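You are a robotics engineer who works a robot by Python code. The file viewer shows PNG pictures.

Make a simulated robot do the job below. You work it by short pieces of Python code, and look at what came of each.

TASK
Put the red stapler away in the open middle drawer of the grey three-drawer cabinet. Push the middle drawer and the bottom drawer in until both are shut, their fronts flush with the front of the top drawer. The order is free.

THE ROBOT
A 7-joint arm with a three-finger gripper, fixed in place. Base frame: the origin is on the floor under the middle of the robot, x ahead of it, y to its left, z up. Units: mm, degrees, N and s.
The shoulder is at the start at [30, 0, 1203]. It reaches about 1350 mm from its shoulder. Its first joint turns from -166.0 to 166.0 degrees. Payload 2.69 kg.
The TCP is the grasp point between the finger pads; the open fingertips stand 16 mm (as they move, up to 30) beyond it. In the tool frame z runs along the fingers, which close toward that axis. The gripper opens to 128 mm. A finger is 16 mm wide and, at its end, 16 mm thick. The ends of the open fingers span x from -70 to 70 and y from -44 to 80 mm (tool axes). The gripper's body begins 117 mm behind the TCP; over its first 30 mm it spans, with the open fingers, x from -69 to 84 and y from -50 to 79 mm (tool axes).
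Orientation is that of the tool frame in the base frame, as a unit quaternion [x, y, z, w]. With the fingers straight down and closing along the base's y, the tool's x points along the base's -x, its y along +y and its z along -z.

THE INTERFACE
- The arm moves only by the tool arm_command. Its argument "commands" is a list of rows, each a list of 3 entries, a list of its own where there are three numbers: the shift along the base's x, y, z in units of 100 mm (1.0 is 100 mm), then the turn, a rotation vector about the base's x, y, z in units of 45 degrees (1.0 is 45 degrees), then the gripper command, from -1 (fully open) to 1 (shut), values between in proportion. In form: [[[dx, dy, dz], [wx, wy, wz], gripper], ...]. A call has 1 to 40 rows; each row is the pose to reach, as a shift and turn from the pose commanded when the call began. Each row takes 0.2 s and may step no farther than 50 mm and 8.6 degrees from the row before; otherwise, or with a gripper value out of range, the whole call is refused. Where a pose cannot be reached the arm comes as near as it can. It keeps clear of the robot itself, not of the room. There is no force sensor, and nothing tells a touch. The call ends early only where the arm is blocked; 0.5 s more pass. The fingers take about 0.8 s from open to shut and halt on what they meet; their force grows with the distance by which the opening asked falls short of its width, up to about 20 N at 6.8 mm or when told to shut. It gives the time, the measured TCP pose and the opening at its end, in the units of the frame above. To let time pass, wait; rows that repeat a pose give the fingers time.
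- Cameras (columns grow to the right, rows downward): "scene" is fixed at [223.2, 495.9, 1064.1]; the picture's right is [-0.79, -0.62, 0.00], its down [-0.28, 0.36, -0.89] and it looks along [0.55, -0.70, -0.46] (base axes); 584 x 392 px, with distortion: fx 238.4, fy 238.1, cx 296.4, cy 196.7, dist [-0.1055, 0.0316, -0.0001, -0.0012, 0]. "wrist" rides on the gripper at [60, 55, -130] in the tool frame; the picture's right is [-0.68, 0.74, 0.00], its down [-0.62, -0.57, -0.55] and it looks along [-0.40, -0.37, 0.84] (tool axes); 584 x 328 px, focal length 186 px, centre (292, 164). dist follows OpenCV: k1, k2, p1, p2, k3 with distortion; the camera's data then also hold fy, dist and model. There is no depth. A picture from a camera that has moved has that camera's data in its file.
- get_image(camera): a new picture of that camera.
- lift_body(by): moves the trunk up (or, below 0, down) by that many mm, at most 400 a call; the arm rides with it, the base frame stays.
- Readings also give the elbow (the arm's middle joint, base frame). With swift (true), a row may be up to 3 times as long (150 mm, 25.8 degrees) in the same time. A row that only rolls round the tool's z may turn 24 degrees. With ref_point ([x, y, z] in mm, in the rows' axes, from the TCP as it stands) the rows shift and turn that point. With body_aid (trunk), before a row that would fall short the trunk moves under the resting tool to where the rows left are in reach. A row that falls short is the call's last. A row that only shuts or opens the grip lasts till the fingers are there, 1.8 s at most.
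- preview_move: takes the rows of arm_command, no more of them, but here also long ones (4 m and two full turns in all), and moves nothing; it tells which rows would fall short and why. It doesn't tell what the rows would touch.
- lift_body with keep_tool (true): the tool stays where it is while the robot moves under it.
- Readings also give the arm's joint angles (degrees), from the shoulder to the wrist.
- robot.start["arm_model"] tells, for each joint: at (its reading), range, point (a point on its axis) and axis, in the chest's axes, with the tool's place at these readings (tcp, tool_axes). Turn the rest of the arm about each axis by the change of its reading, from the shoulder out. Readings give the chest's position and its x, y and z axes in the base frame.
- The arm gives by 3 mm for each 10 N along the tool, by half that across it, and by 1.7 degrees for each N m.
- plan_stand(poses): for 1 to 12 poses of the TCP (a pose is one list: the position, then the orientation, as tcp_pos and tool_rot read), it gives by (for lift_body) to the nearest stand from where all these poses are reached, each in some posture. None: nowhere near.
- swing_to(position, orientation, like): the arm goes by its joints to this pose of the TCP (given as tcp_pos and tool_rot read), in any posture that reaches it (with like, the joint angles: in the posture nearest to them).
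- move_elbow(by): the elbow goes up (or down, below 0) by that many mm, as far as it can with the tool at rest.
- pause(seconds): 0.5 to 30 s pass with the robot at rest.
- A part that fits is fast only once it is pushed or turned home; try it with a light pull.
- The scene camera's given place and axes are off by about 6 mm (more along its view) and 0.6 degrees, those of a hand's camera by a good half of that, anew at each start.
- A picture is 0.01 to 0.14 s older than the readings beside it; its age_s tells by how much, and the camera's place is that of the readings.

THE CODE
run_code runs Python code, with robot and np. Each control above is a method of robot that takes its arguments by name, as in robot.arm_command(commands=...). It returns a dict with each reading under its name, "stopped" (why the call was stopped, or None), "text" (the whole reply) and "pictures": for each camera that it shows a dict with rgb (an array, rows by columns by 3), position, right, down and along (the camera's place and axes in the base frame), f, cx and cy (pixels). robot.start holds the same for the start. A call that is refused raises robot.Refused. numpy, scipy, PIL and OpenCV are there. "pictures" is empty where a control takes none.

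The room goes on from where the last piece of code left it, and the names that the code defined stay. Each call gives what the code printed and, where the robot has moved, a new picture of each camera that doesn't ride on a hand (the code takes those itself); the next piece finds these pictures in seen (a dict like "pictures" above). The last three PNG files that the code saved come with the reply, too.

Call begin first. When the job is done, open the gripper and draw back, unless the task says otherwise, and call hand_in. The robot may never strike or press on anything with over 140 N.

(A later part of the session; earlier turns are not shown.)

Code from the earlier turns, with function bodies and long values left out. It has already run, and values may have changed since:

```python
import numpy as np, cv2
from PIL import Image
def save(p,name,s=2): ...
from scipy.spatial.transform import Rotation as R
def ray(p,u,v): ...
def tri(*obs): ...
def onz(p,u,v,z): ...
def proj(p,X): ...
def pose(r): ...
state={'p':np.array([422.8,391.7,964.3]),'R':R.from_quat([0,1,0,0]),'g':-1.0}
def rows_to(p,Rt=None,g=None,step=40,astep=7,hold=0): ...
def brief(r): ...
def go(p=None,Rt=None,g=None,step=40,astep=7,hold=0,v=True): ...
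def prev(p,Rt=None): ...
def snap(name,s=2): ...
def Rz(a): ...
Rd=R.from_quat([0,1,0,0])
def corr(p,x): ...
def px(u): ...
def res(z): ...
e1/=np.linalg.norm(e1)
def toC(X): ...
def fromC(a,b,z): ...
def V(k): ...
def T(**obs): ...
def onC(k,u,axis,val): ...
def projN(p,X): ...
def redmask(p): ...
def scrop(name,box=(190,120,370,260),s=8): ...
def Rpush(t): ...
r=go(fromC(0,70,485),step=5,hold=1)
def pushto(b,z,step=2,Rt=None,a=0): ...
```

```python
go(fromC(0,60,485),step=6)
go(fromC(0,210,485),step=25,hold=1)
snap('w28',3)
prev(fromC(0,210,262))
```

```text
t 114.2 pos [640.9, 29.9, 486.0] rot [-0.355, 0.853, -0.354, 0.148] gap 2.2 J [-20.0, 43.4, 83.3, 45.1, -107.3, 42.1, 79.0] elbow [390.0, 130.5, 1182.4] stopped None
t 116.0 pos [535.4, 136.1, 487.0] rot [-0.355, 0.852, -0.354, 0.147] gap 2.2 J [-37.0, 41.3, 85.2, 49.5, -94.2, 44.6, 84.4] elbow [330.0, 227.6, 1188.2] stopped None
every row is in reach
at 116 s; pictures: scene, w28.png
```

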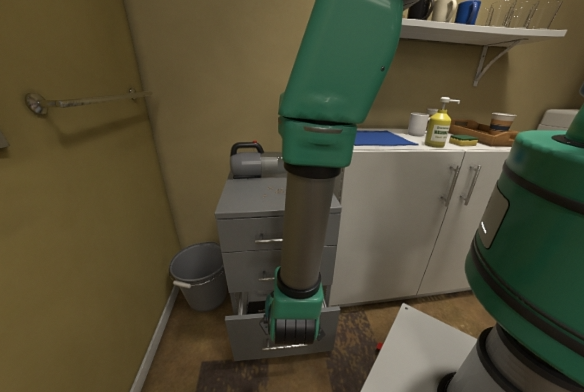

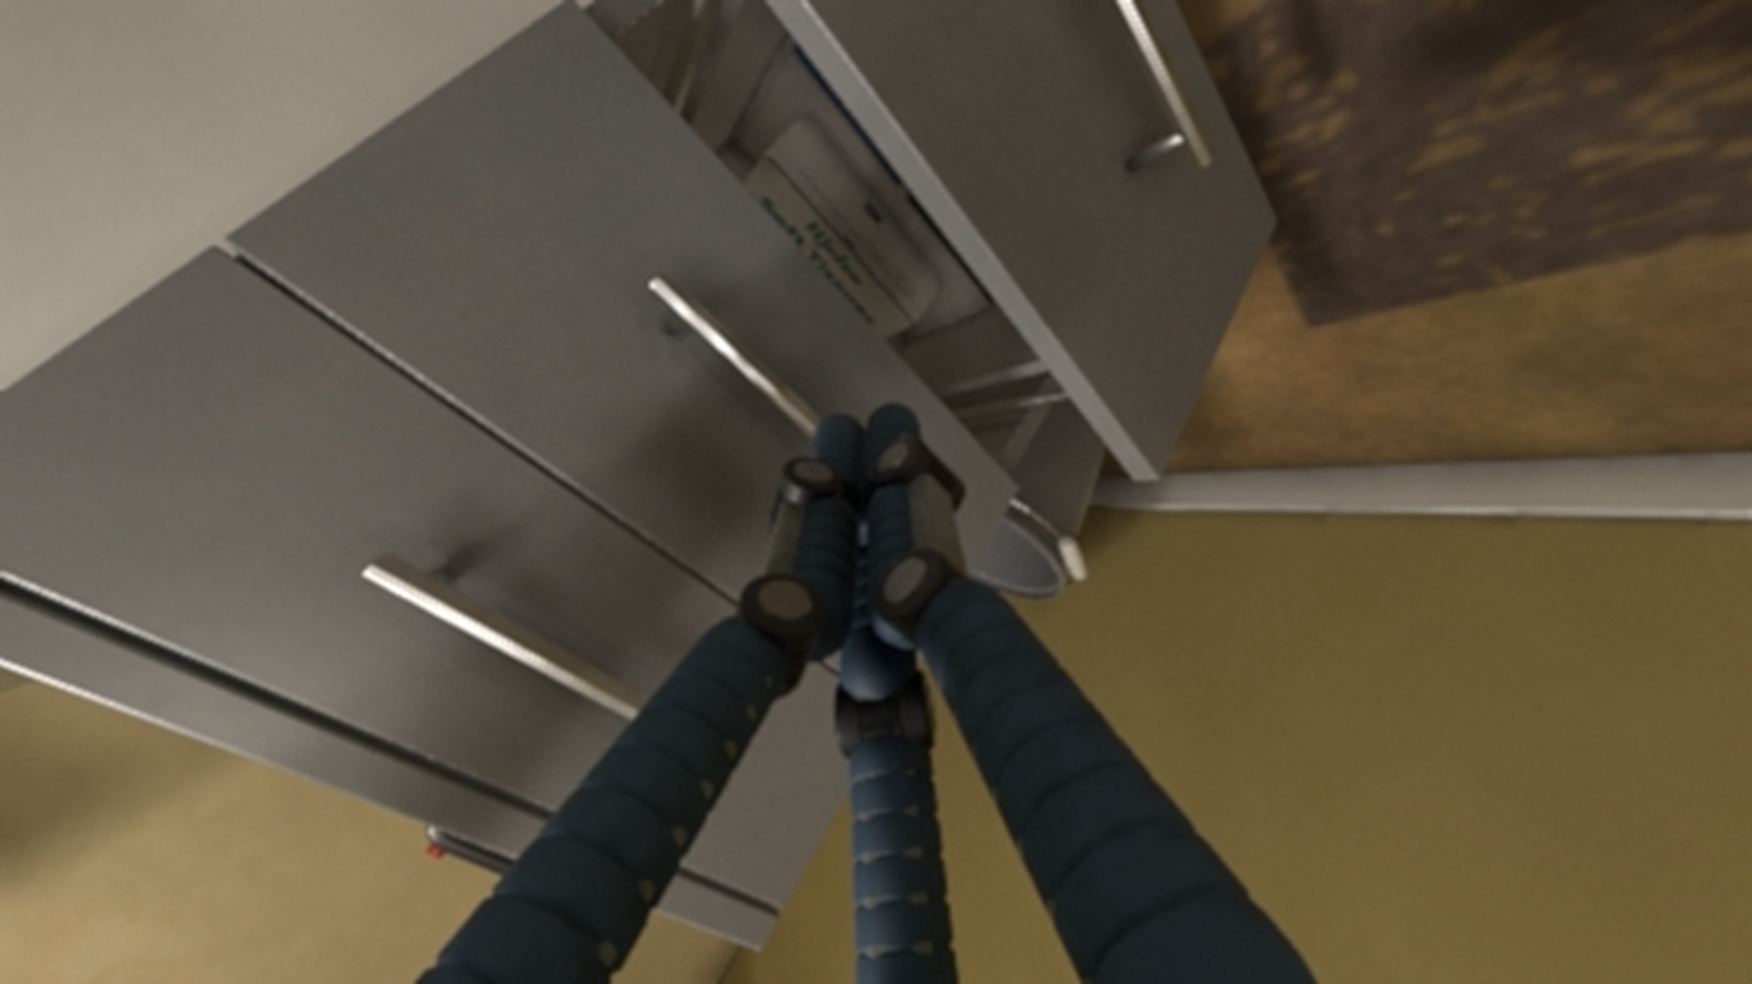

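```python
print('d3 top',onC('w28',(1160,480),0,208))
go(fromC(0,200,350),step=25)
r=go(fromC(0,180,265),step=15,hold=1);print(toC(r['tcp_pos']))
snap('w29',2)
prev(fromC(0,20,265))
r=go(fromC(0,140,265),step=3)
r=go(fromC(0,60,265),step=5,hold=1);print(toC(r['tcp_pos']))
snap('w30',2); _=scrop('c1',box=(150,150,400,392),s=4)
```

```text
d3 top [208.  127.5 316.9]
t 117.6 pos [541.5, 130.2, 352.1] rot [-0.355, 0.853, -0.354, 0.148] gap 2.2 J [-36.1, 64.7, 77.9, 33.7, -95.5, 44.7, 84.9] elbow [337.4, 223.3, 1054.5] stopped None
t 119.1 pos [556.8, 115.9, 265.1] rot [-0.355, 0.852, -0.354, 0.149] gap 2.2 J [-33.6, 81.0, 69.0, 24.6, -96.3, 44.3, 82.5] elbow [340.6, 203.4, 962.1] stopped None
[  2.14460845 179.75694716 265.1       ]
every row is in reach
t 122.3 pos [583.7, 87.5, 265.5] rot [-0.354, 0.853, -0.353, 0.147] gap 2.2 J [-28.7, 81.0, 69.0, 23.8, -100.2, 43.6, 81.4] elbow [354.0, 177.7, 964.4] stopped None
t 125.7 pos [641.0, 30.3, 265.9] rot [-0.354, 0.854, -0.354, 0.146] gap 2.2 J [-19.9, 82.2, 66.8, 21.9, -106.2, 41.8, 77.7] elbow [383.3, 130.9, 958.3] stopped None
[  0.58015278  59.69632715 265.9       ]
at 126 s; pictures: scene, w29.png, w30.png, c1.png
```

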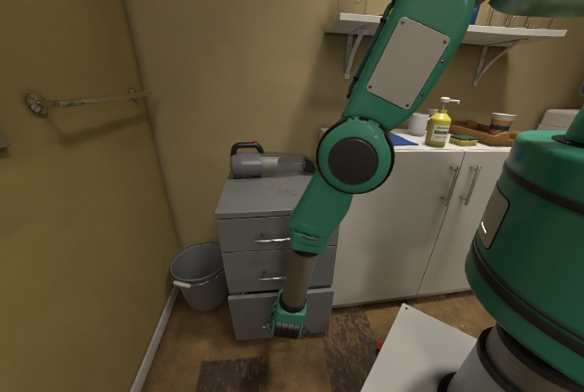

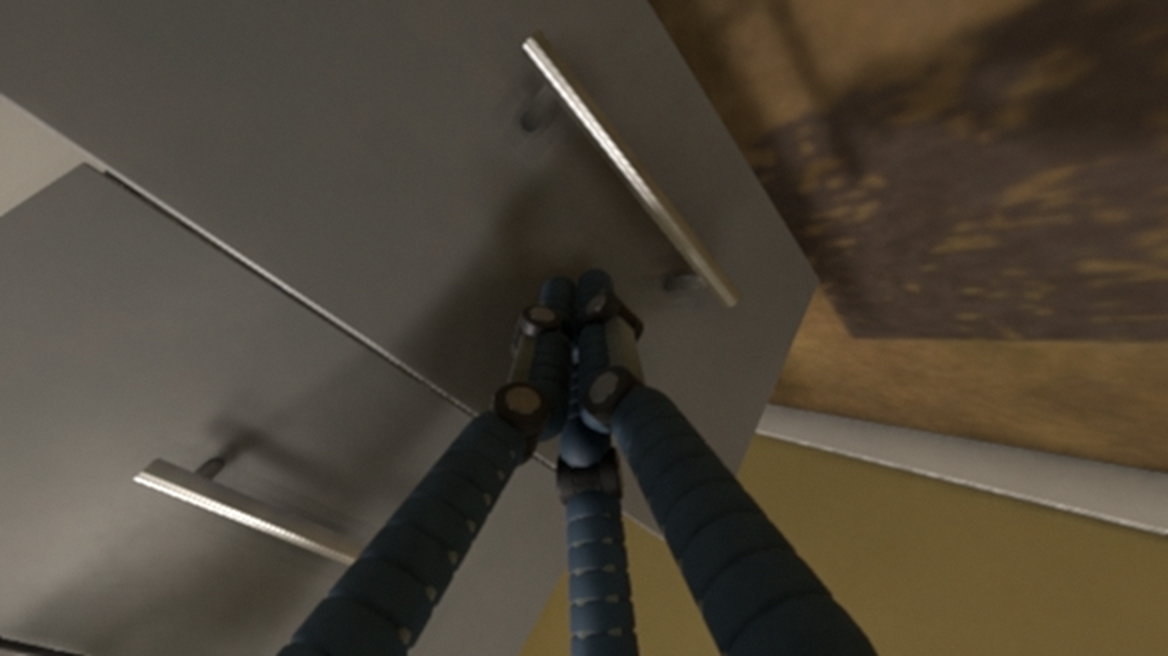

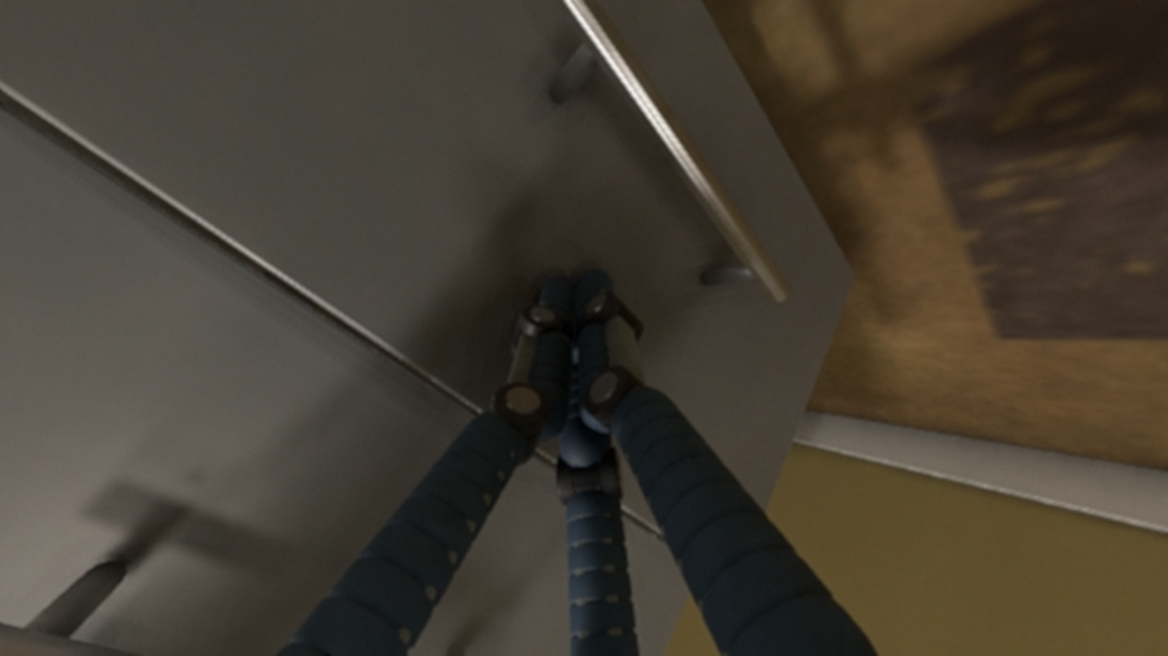

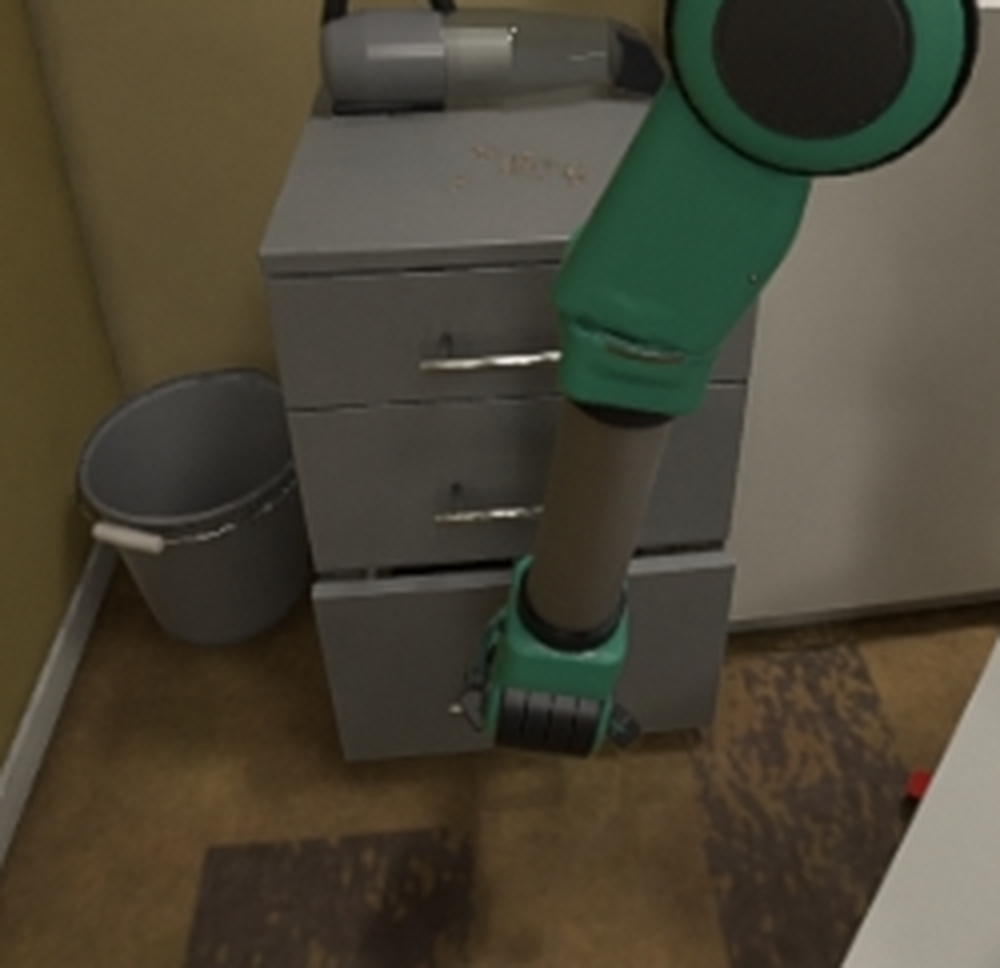

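```python
for b in (40,34,30,27,24,21):
    lag=pushto(b,265)
    if lag>4: break
snap('w31',2)
go(fromC(0,60,265),step=6)
go(fromC(0,200,330),step=25,hold=1)
snap('w32',3)
```

```text
cmd 40 meas [  1.   39.1 266.6] lag -0.9 tilt -0.01 gap 2.2 None
cmd 34 meas [  1.2  33.8 265.7] lag -0.2 tilt -0.01 gap 2.2 None
cmd 30 meas [  1.5  31.8 266.9] lag 1.8 tilt 0.01 gap 2.2 None
!!! err 5.297454126348631 clock: 131.3
tcp_pos: [661.5, 11.2, 267.0]
tool_rot: [-0.357, 0.853, -0.35, 0.147]
finger_gap: 2.2
joint angles: [-16.8, 82.7, 66.0, 21.1, -108.5, 40.6, 76.3]
elbow: [389.7, 109.7, 958.2]
joints allow a turn about the tool's z of: [100.0, -260.0]
trunk travel left (down, up): [-132.0, 218.0]
chest position: [-0.4, 1.1, 1181.9]
chest axes: [[1.0, -0.0002, -0.0001], [0.0002, 1.0, -0.0001], [0.0001, 0.0001, 1.0]]
cmd 27 meas [  1.4  31.7 267. ] lag 4.7 tilt 0.36 gap 2.2 None
t 133.6 pos [640.6, 29.0, 264.2] rot [-0.355, 0.852, -0.355, 0.147] gap 2.2 J [-19.7, 82.4, 67.0, 21.6, -106.6, 41.8, 77.8] elbow [380.8, 124.1, 959.7] stopped None
t 135.5 pos [541.1, 127.4, 331.8] rot [-0.355, 0.853, -0.354, 0.148] gap 2.2 J [-35.7, 67.9, 76.9, 31.5, -95.8, 44.6, 84.8] elbow [337.4, 220.2, 1034.5] stopped None
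at 135 s; pictures: scene, w31.png, w32.png
```

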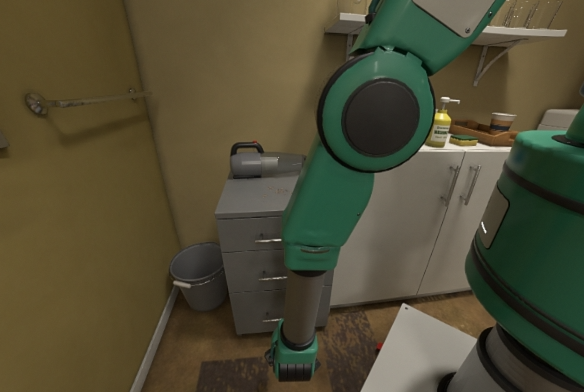

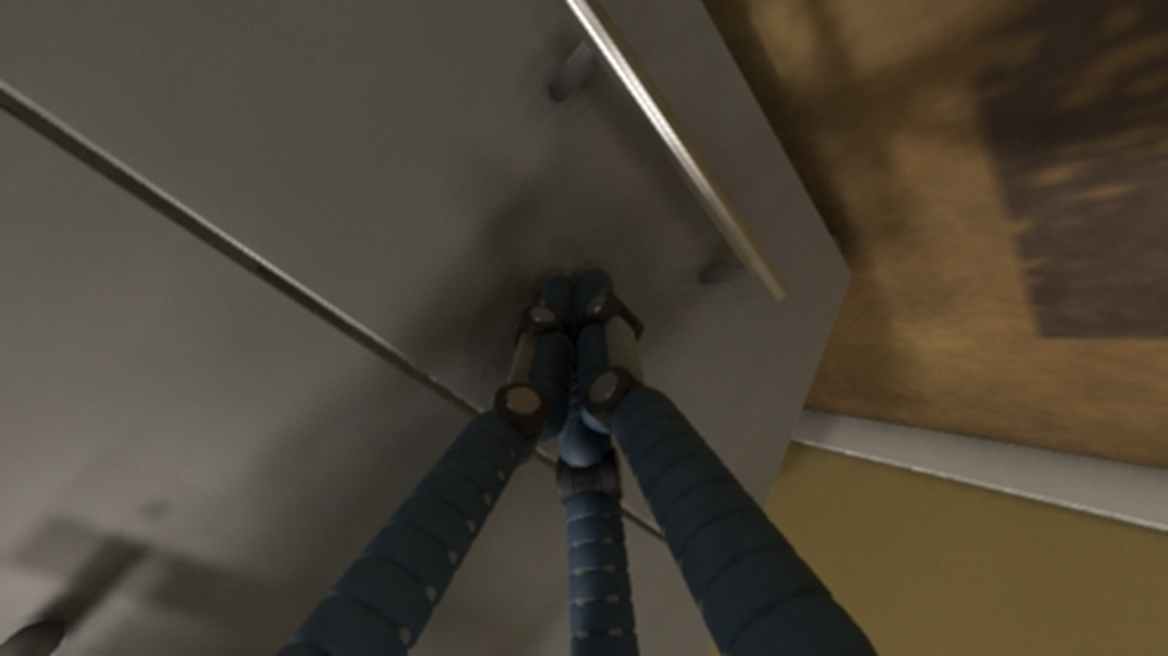

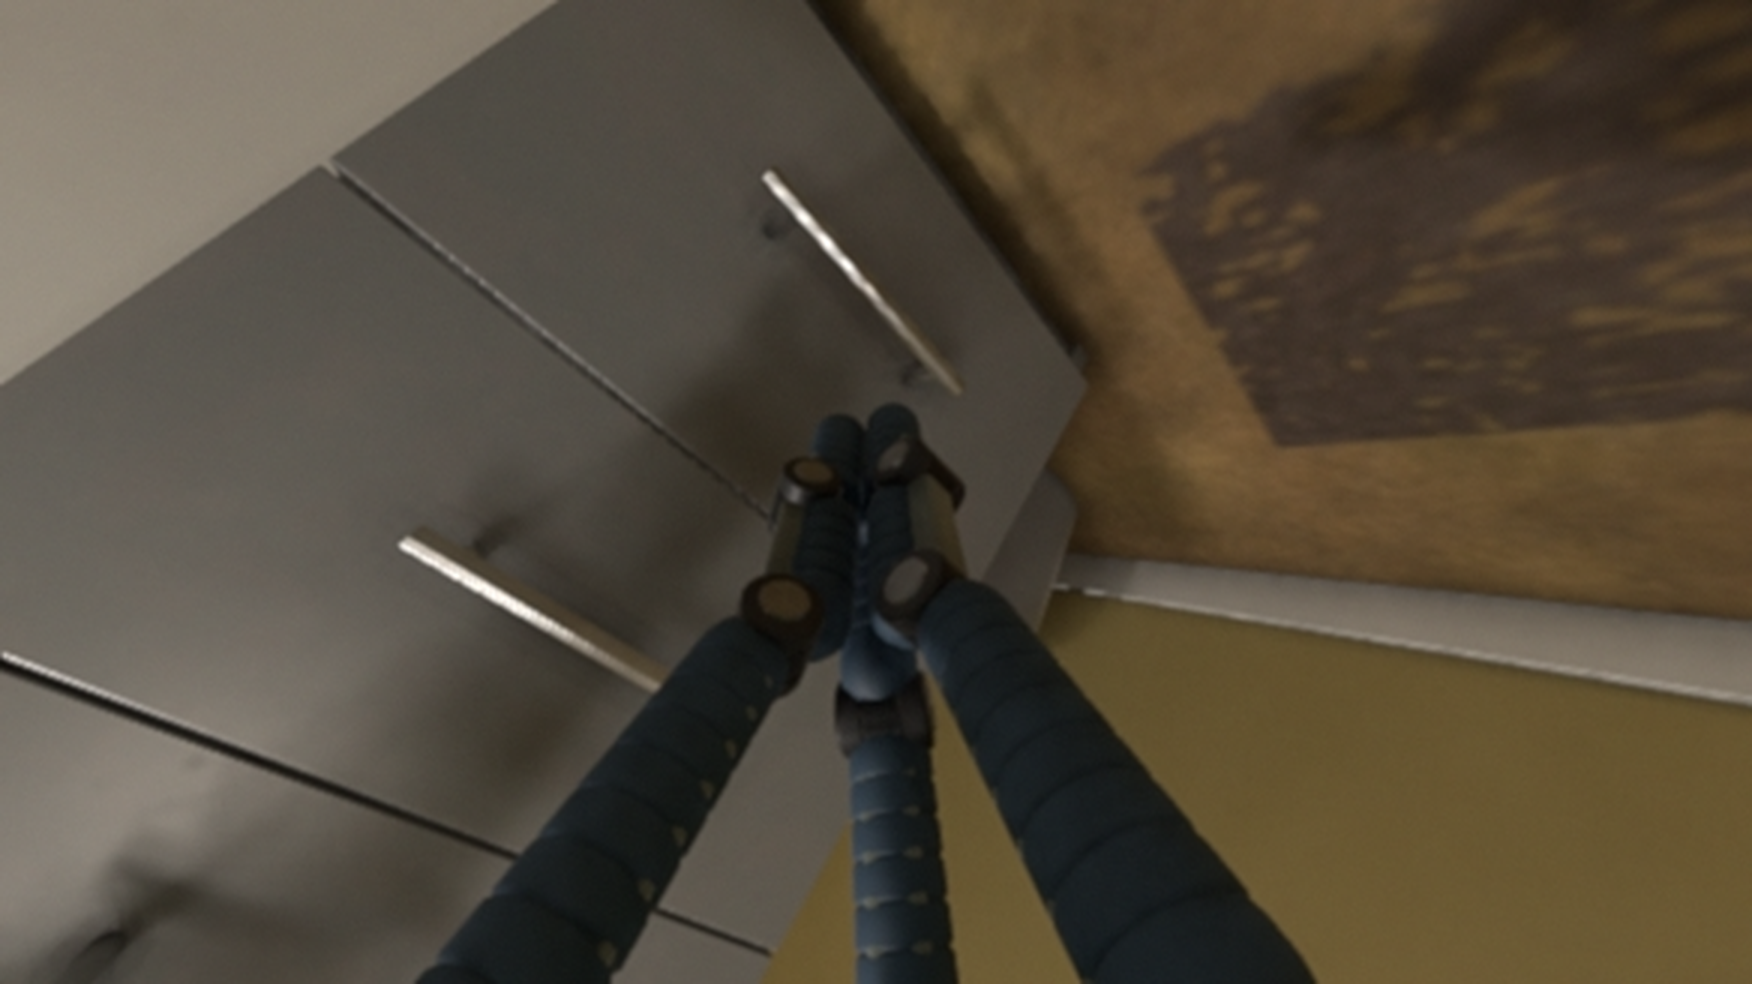

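```python
go(fromC(0,220,560),step=30)
go(fromC(120,250,640),Rz(45.27)*Rd,step=25,astep=4)
Rv=Rz(-80)*Rd
prev(fromC(320,200,620),Rv)
go(fromC(320,200,620),Rv,g=-1,step=30)
prev(fromC(330,70,520))
go(fromC(330,70,520),step=25,hold=1)
w=snap('w33',3)
im=np.clip(255*(w['rgb']/255.)**0.7,0,255).astype('uint8');Image.fromarray(im).resize((1752,984),Image.LANCZOS).save('w33.png')
```

```text
t 137.5 pos [528.4, 143.2, 561.8] rot [-0.355, 0.853, -0.354, 0.149] gap 2.2 J [-38.2, 33.5, 83.9, 58.7, -93.2, 44.6, 84.6] elbow [325.6, 234.4, 1267.1] stopped None
t 140.8 pos [590.9, 249.7, 639.0] rot [-0.384, 0.923, -0.001, -0.001] gap 2.2 J [-24.1, 55.6, 11.8, 104.6, -0.7, 8.1, -20.4] elbow [485.2, 201.5, 1416.1] stopped None
every row is in reach
t 144.9 pos [766.3, 357.4, 620.8] rot [0.645, 0.765, 0.002, -0.002] gap 127.8 J [-25.8, 69.0, 5.5, 76.9, 0.6, 28.5, 105.5] elbow [514.1, 231.8, 1329.9] stopped None
every row is in reach
t 146.8 pos [866.3, 270.4, 520.8] rot [0.644, 0.765, -0.001, 0.0] gap 127.3 J [-18.0, 84.2, 2.6, 58.6, -0.2, 34.7, 98.2] elbow [556.4, 171.0, 1199.0] stopped None
at 147 s; pictures: scene, w33.png
```

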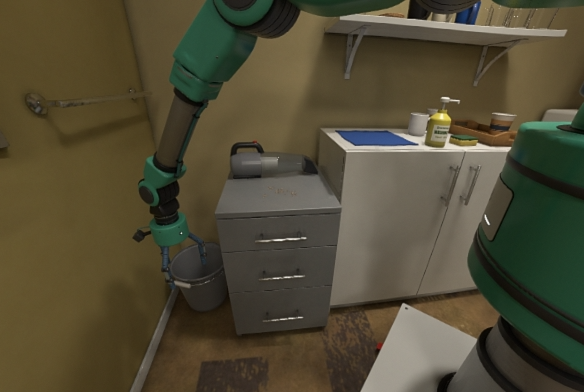

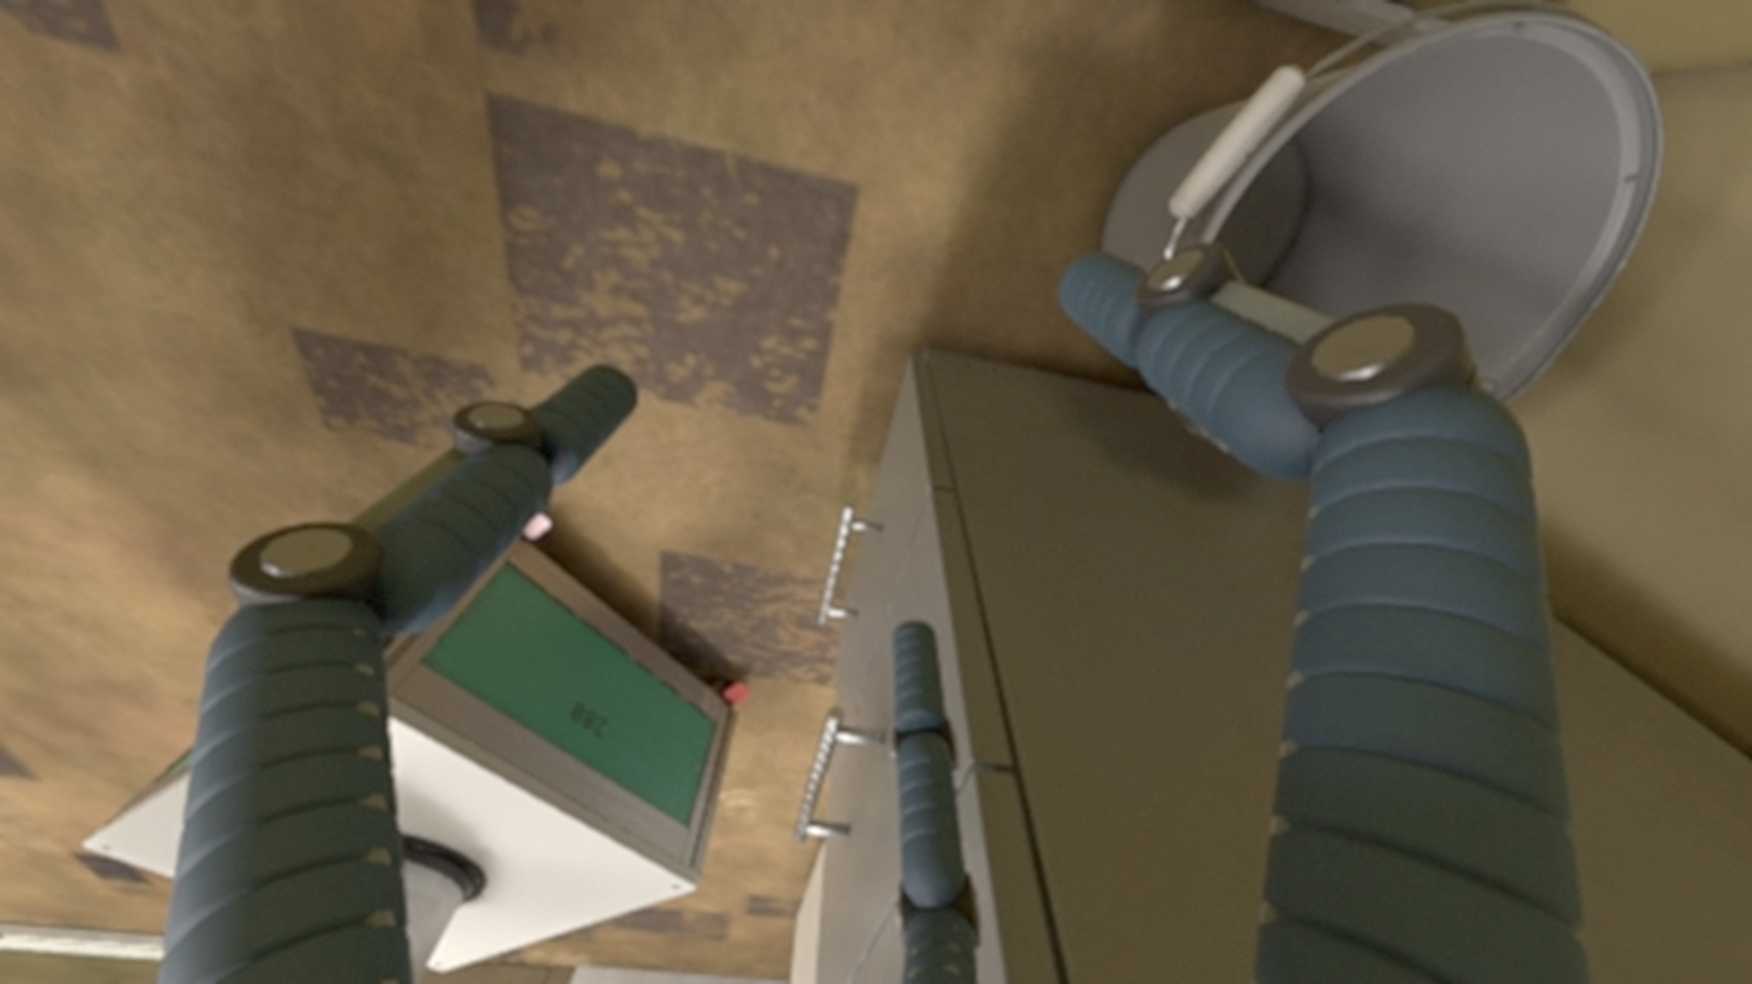

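```python
print([onC('w33',u,0,208) for u in [(915,358),(933,482),(935,495),(973,758),(976,775),(1006,980)]])
go(fromC(300,220,640),step=30)
go(fromC(200,330,880),Rz(-20)*Rd,step=35)
go([470,380,960],Rd,step=35,hold=1)
robot.pause(seconds=3)
snap('w34',2); _=scrop('c1',box=(150,100,480,370),s=4)
```

```text
[array([208. ,  -5.3,  55.7]), array([208. ,  -1.7, 312.5]), array([208. ,  -1.5, 329.3]), array([208. ,   1.3, 520.8]), array([208. ,   1.2, 527.8]), array([208. ,   2. , 590.4])]
t 148.7 pos [740.1, 355.2, 642.2] rot [0.643, 0.766, 0.0, 0.002] gap 127.3 J [-26.6, 63.9, 8.8, 80.5, -0.6, 26.5, 107.3] elbow [498.3, 231.9, 1356.7] stopped None
t 151.0 pos [590.0, 362.1, 881.8] rot [0.172, 0.985, 0.002, -0.001] gap 127.3 J [-32.8, 34.7, 11.9, 105.5, 0.4, 27.7, 52.2] elbow [354.5, 210.9, 1593.2] stopped None
t 152.7 pos [468.0, 379.0, 961.8] rot [-0.001, 1.0, 0.001, 0.001] gap 127.3 J [-41.0, 21.6, 12.7, 116.8, -0.1, 28.8, 41.1] elbow [251.7, 194.4, 1667.9] stopped None
at 156 s; pictures: scene, w34.png, c1.png
```

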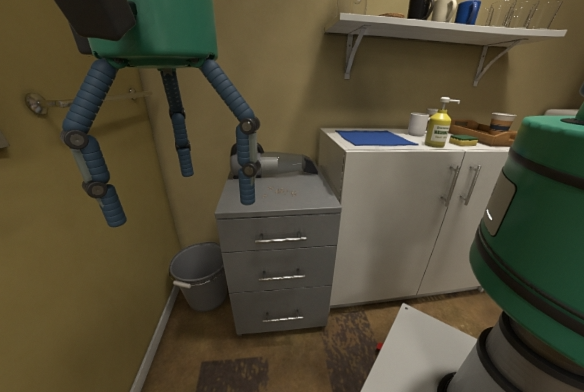

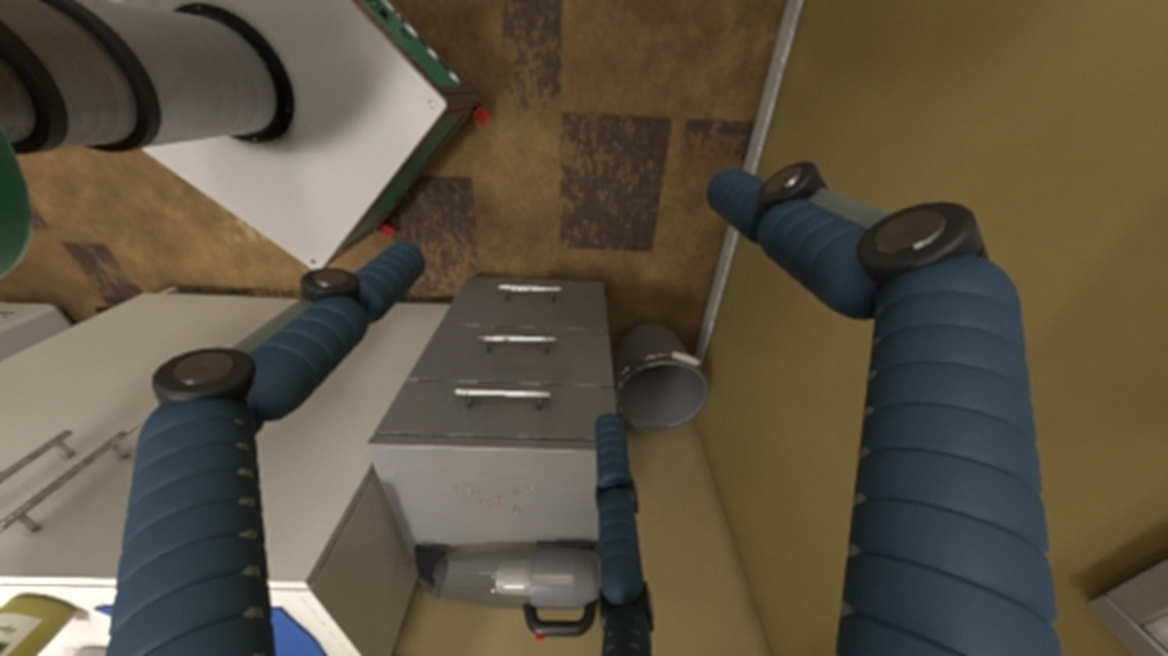

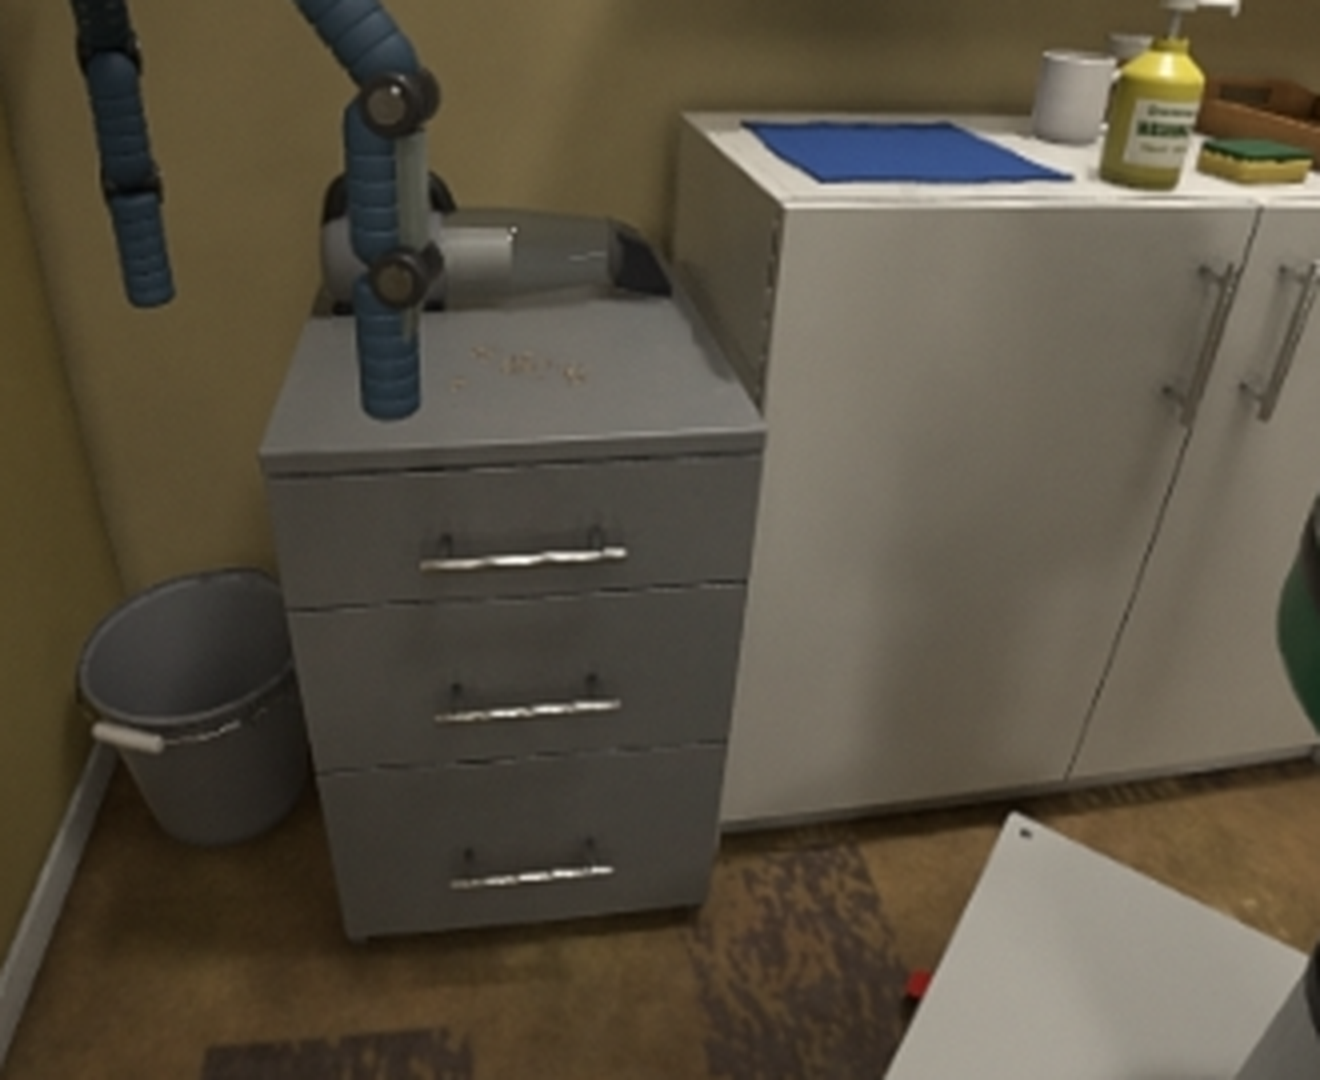

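Request:
hand_in()

```text
Handed in.
```

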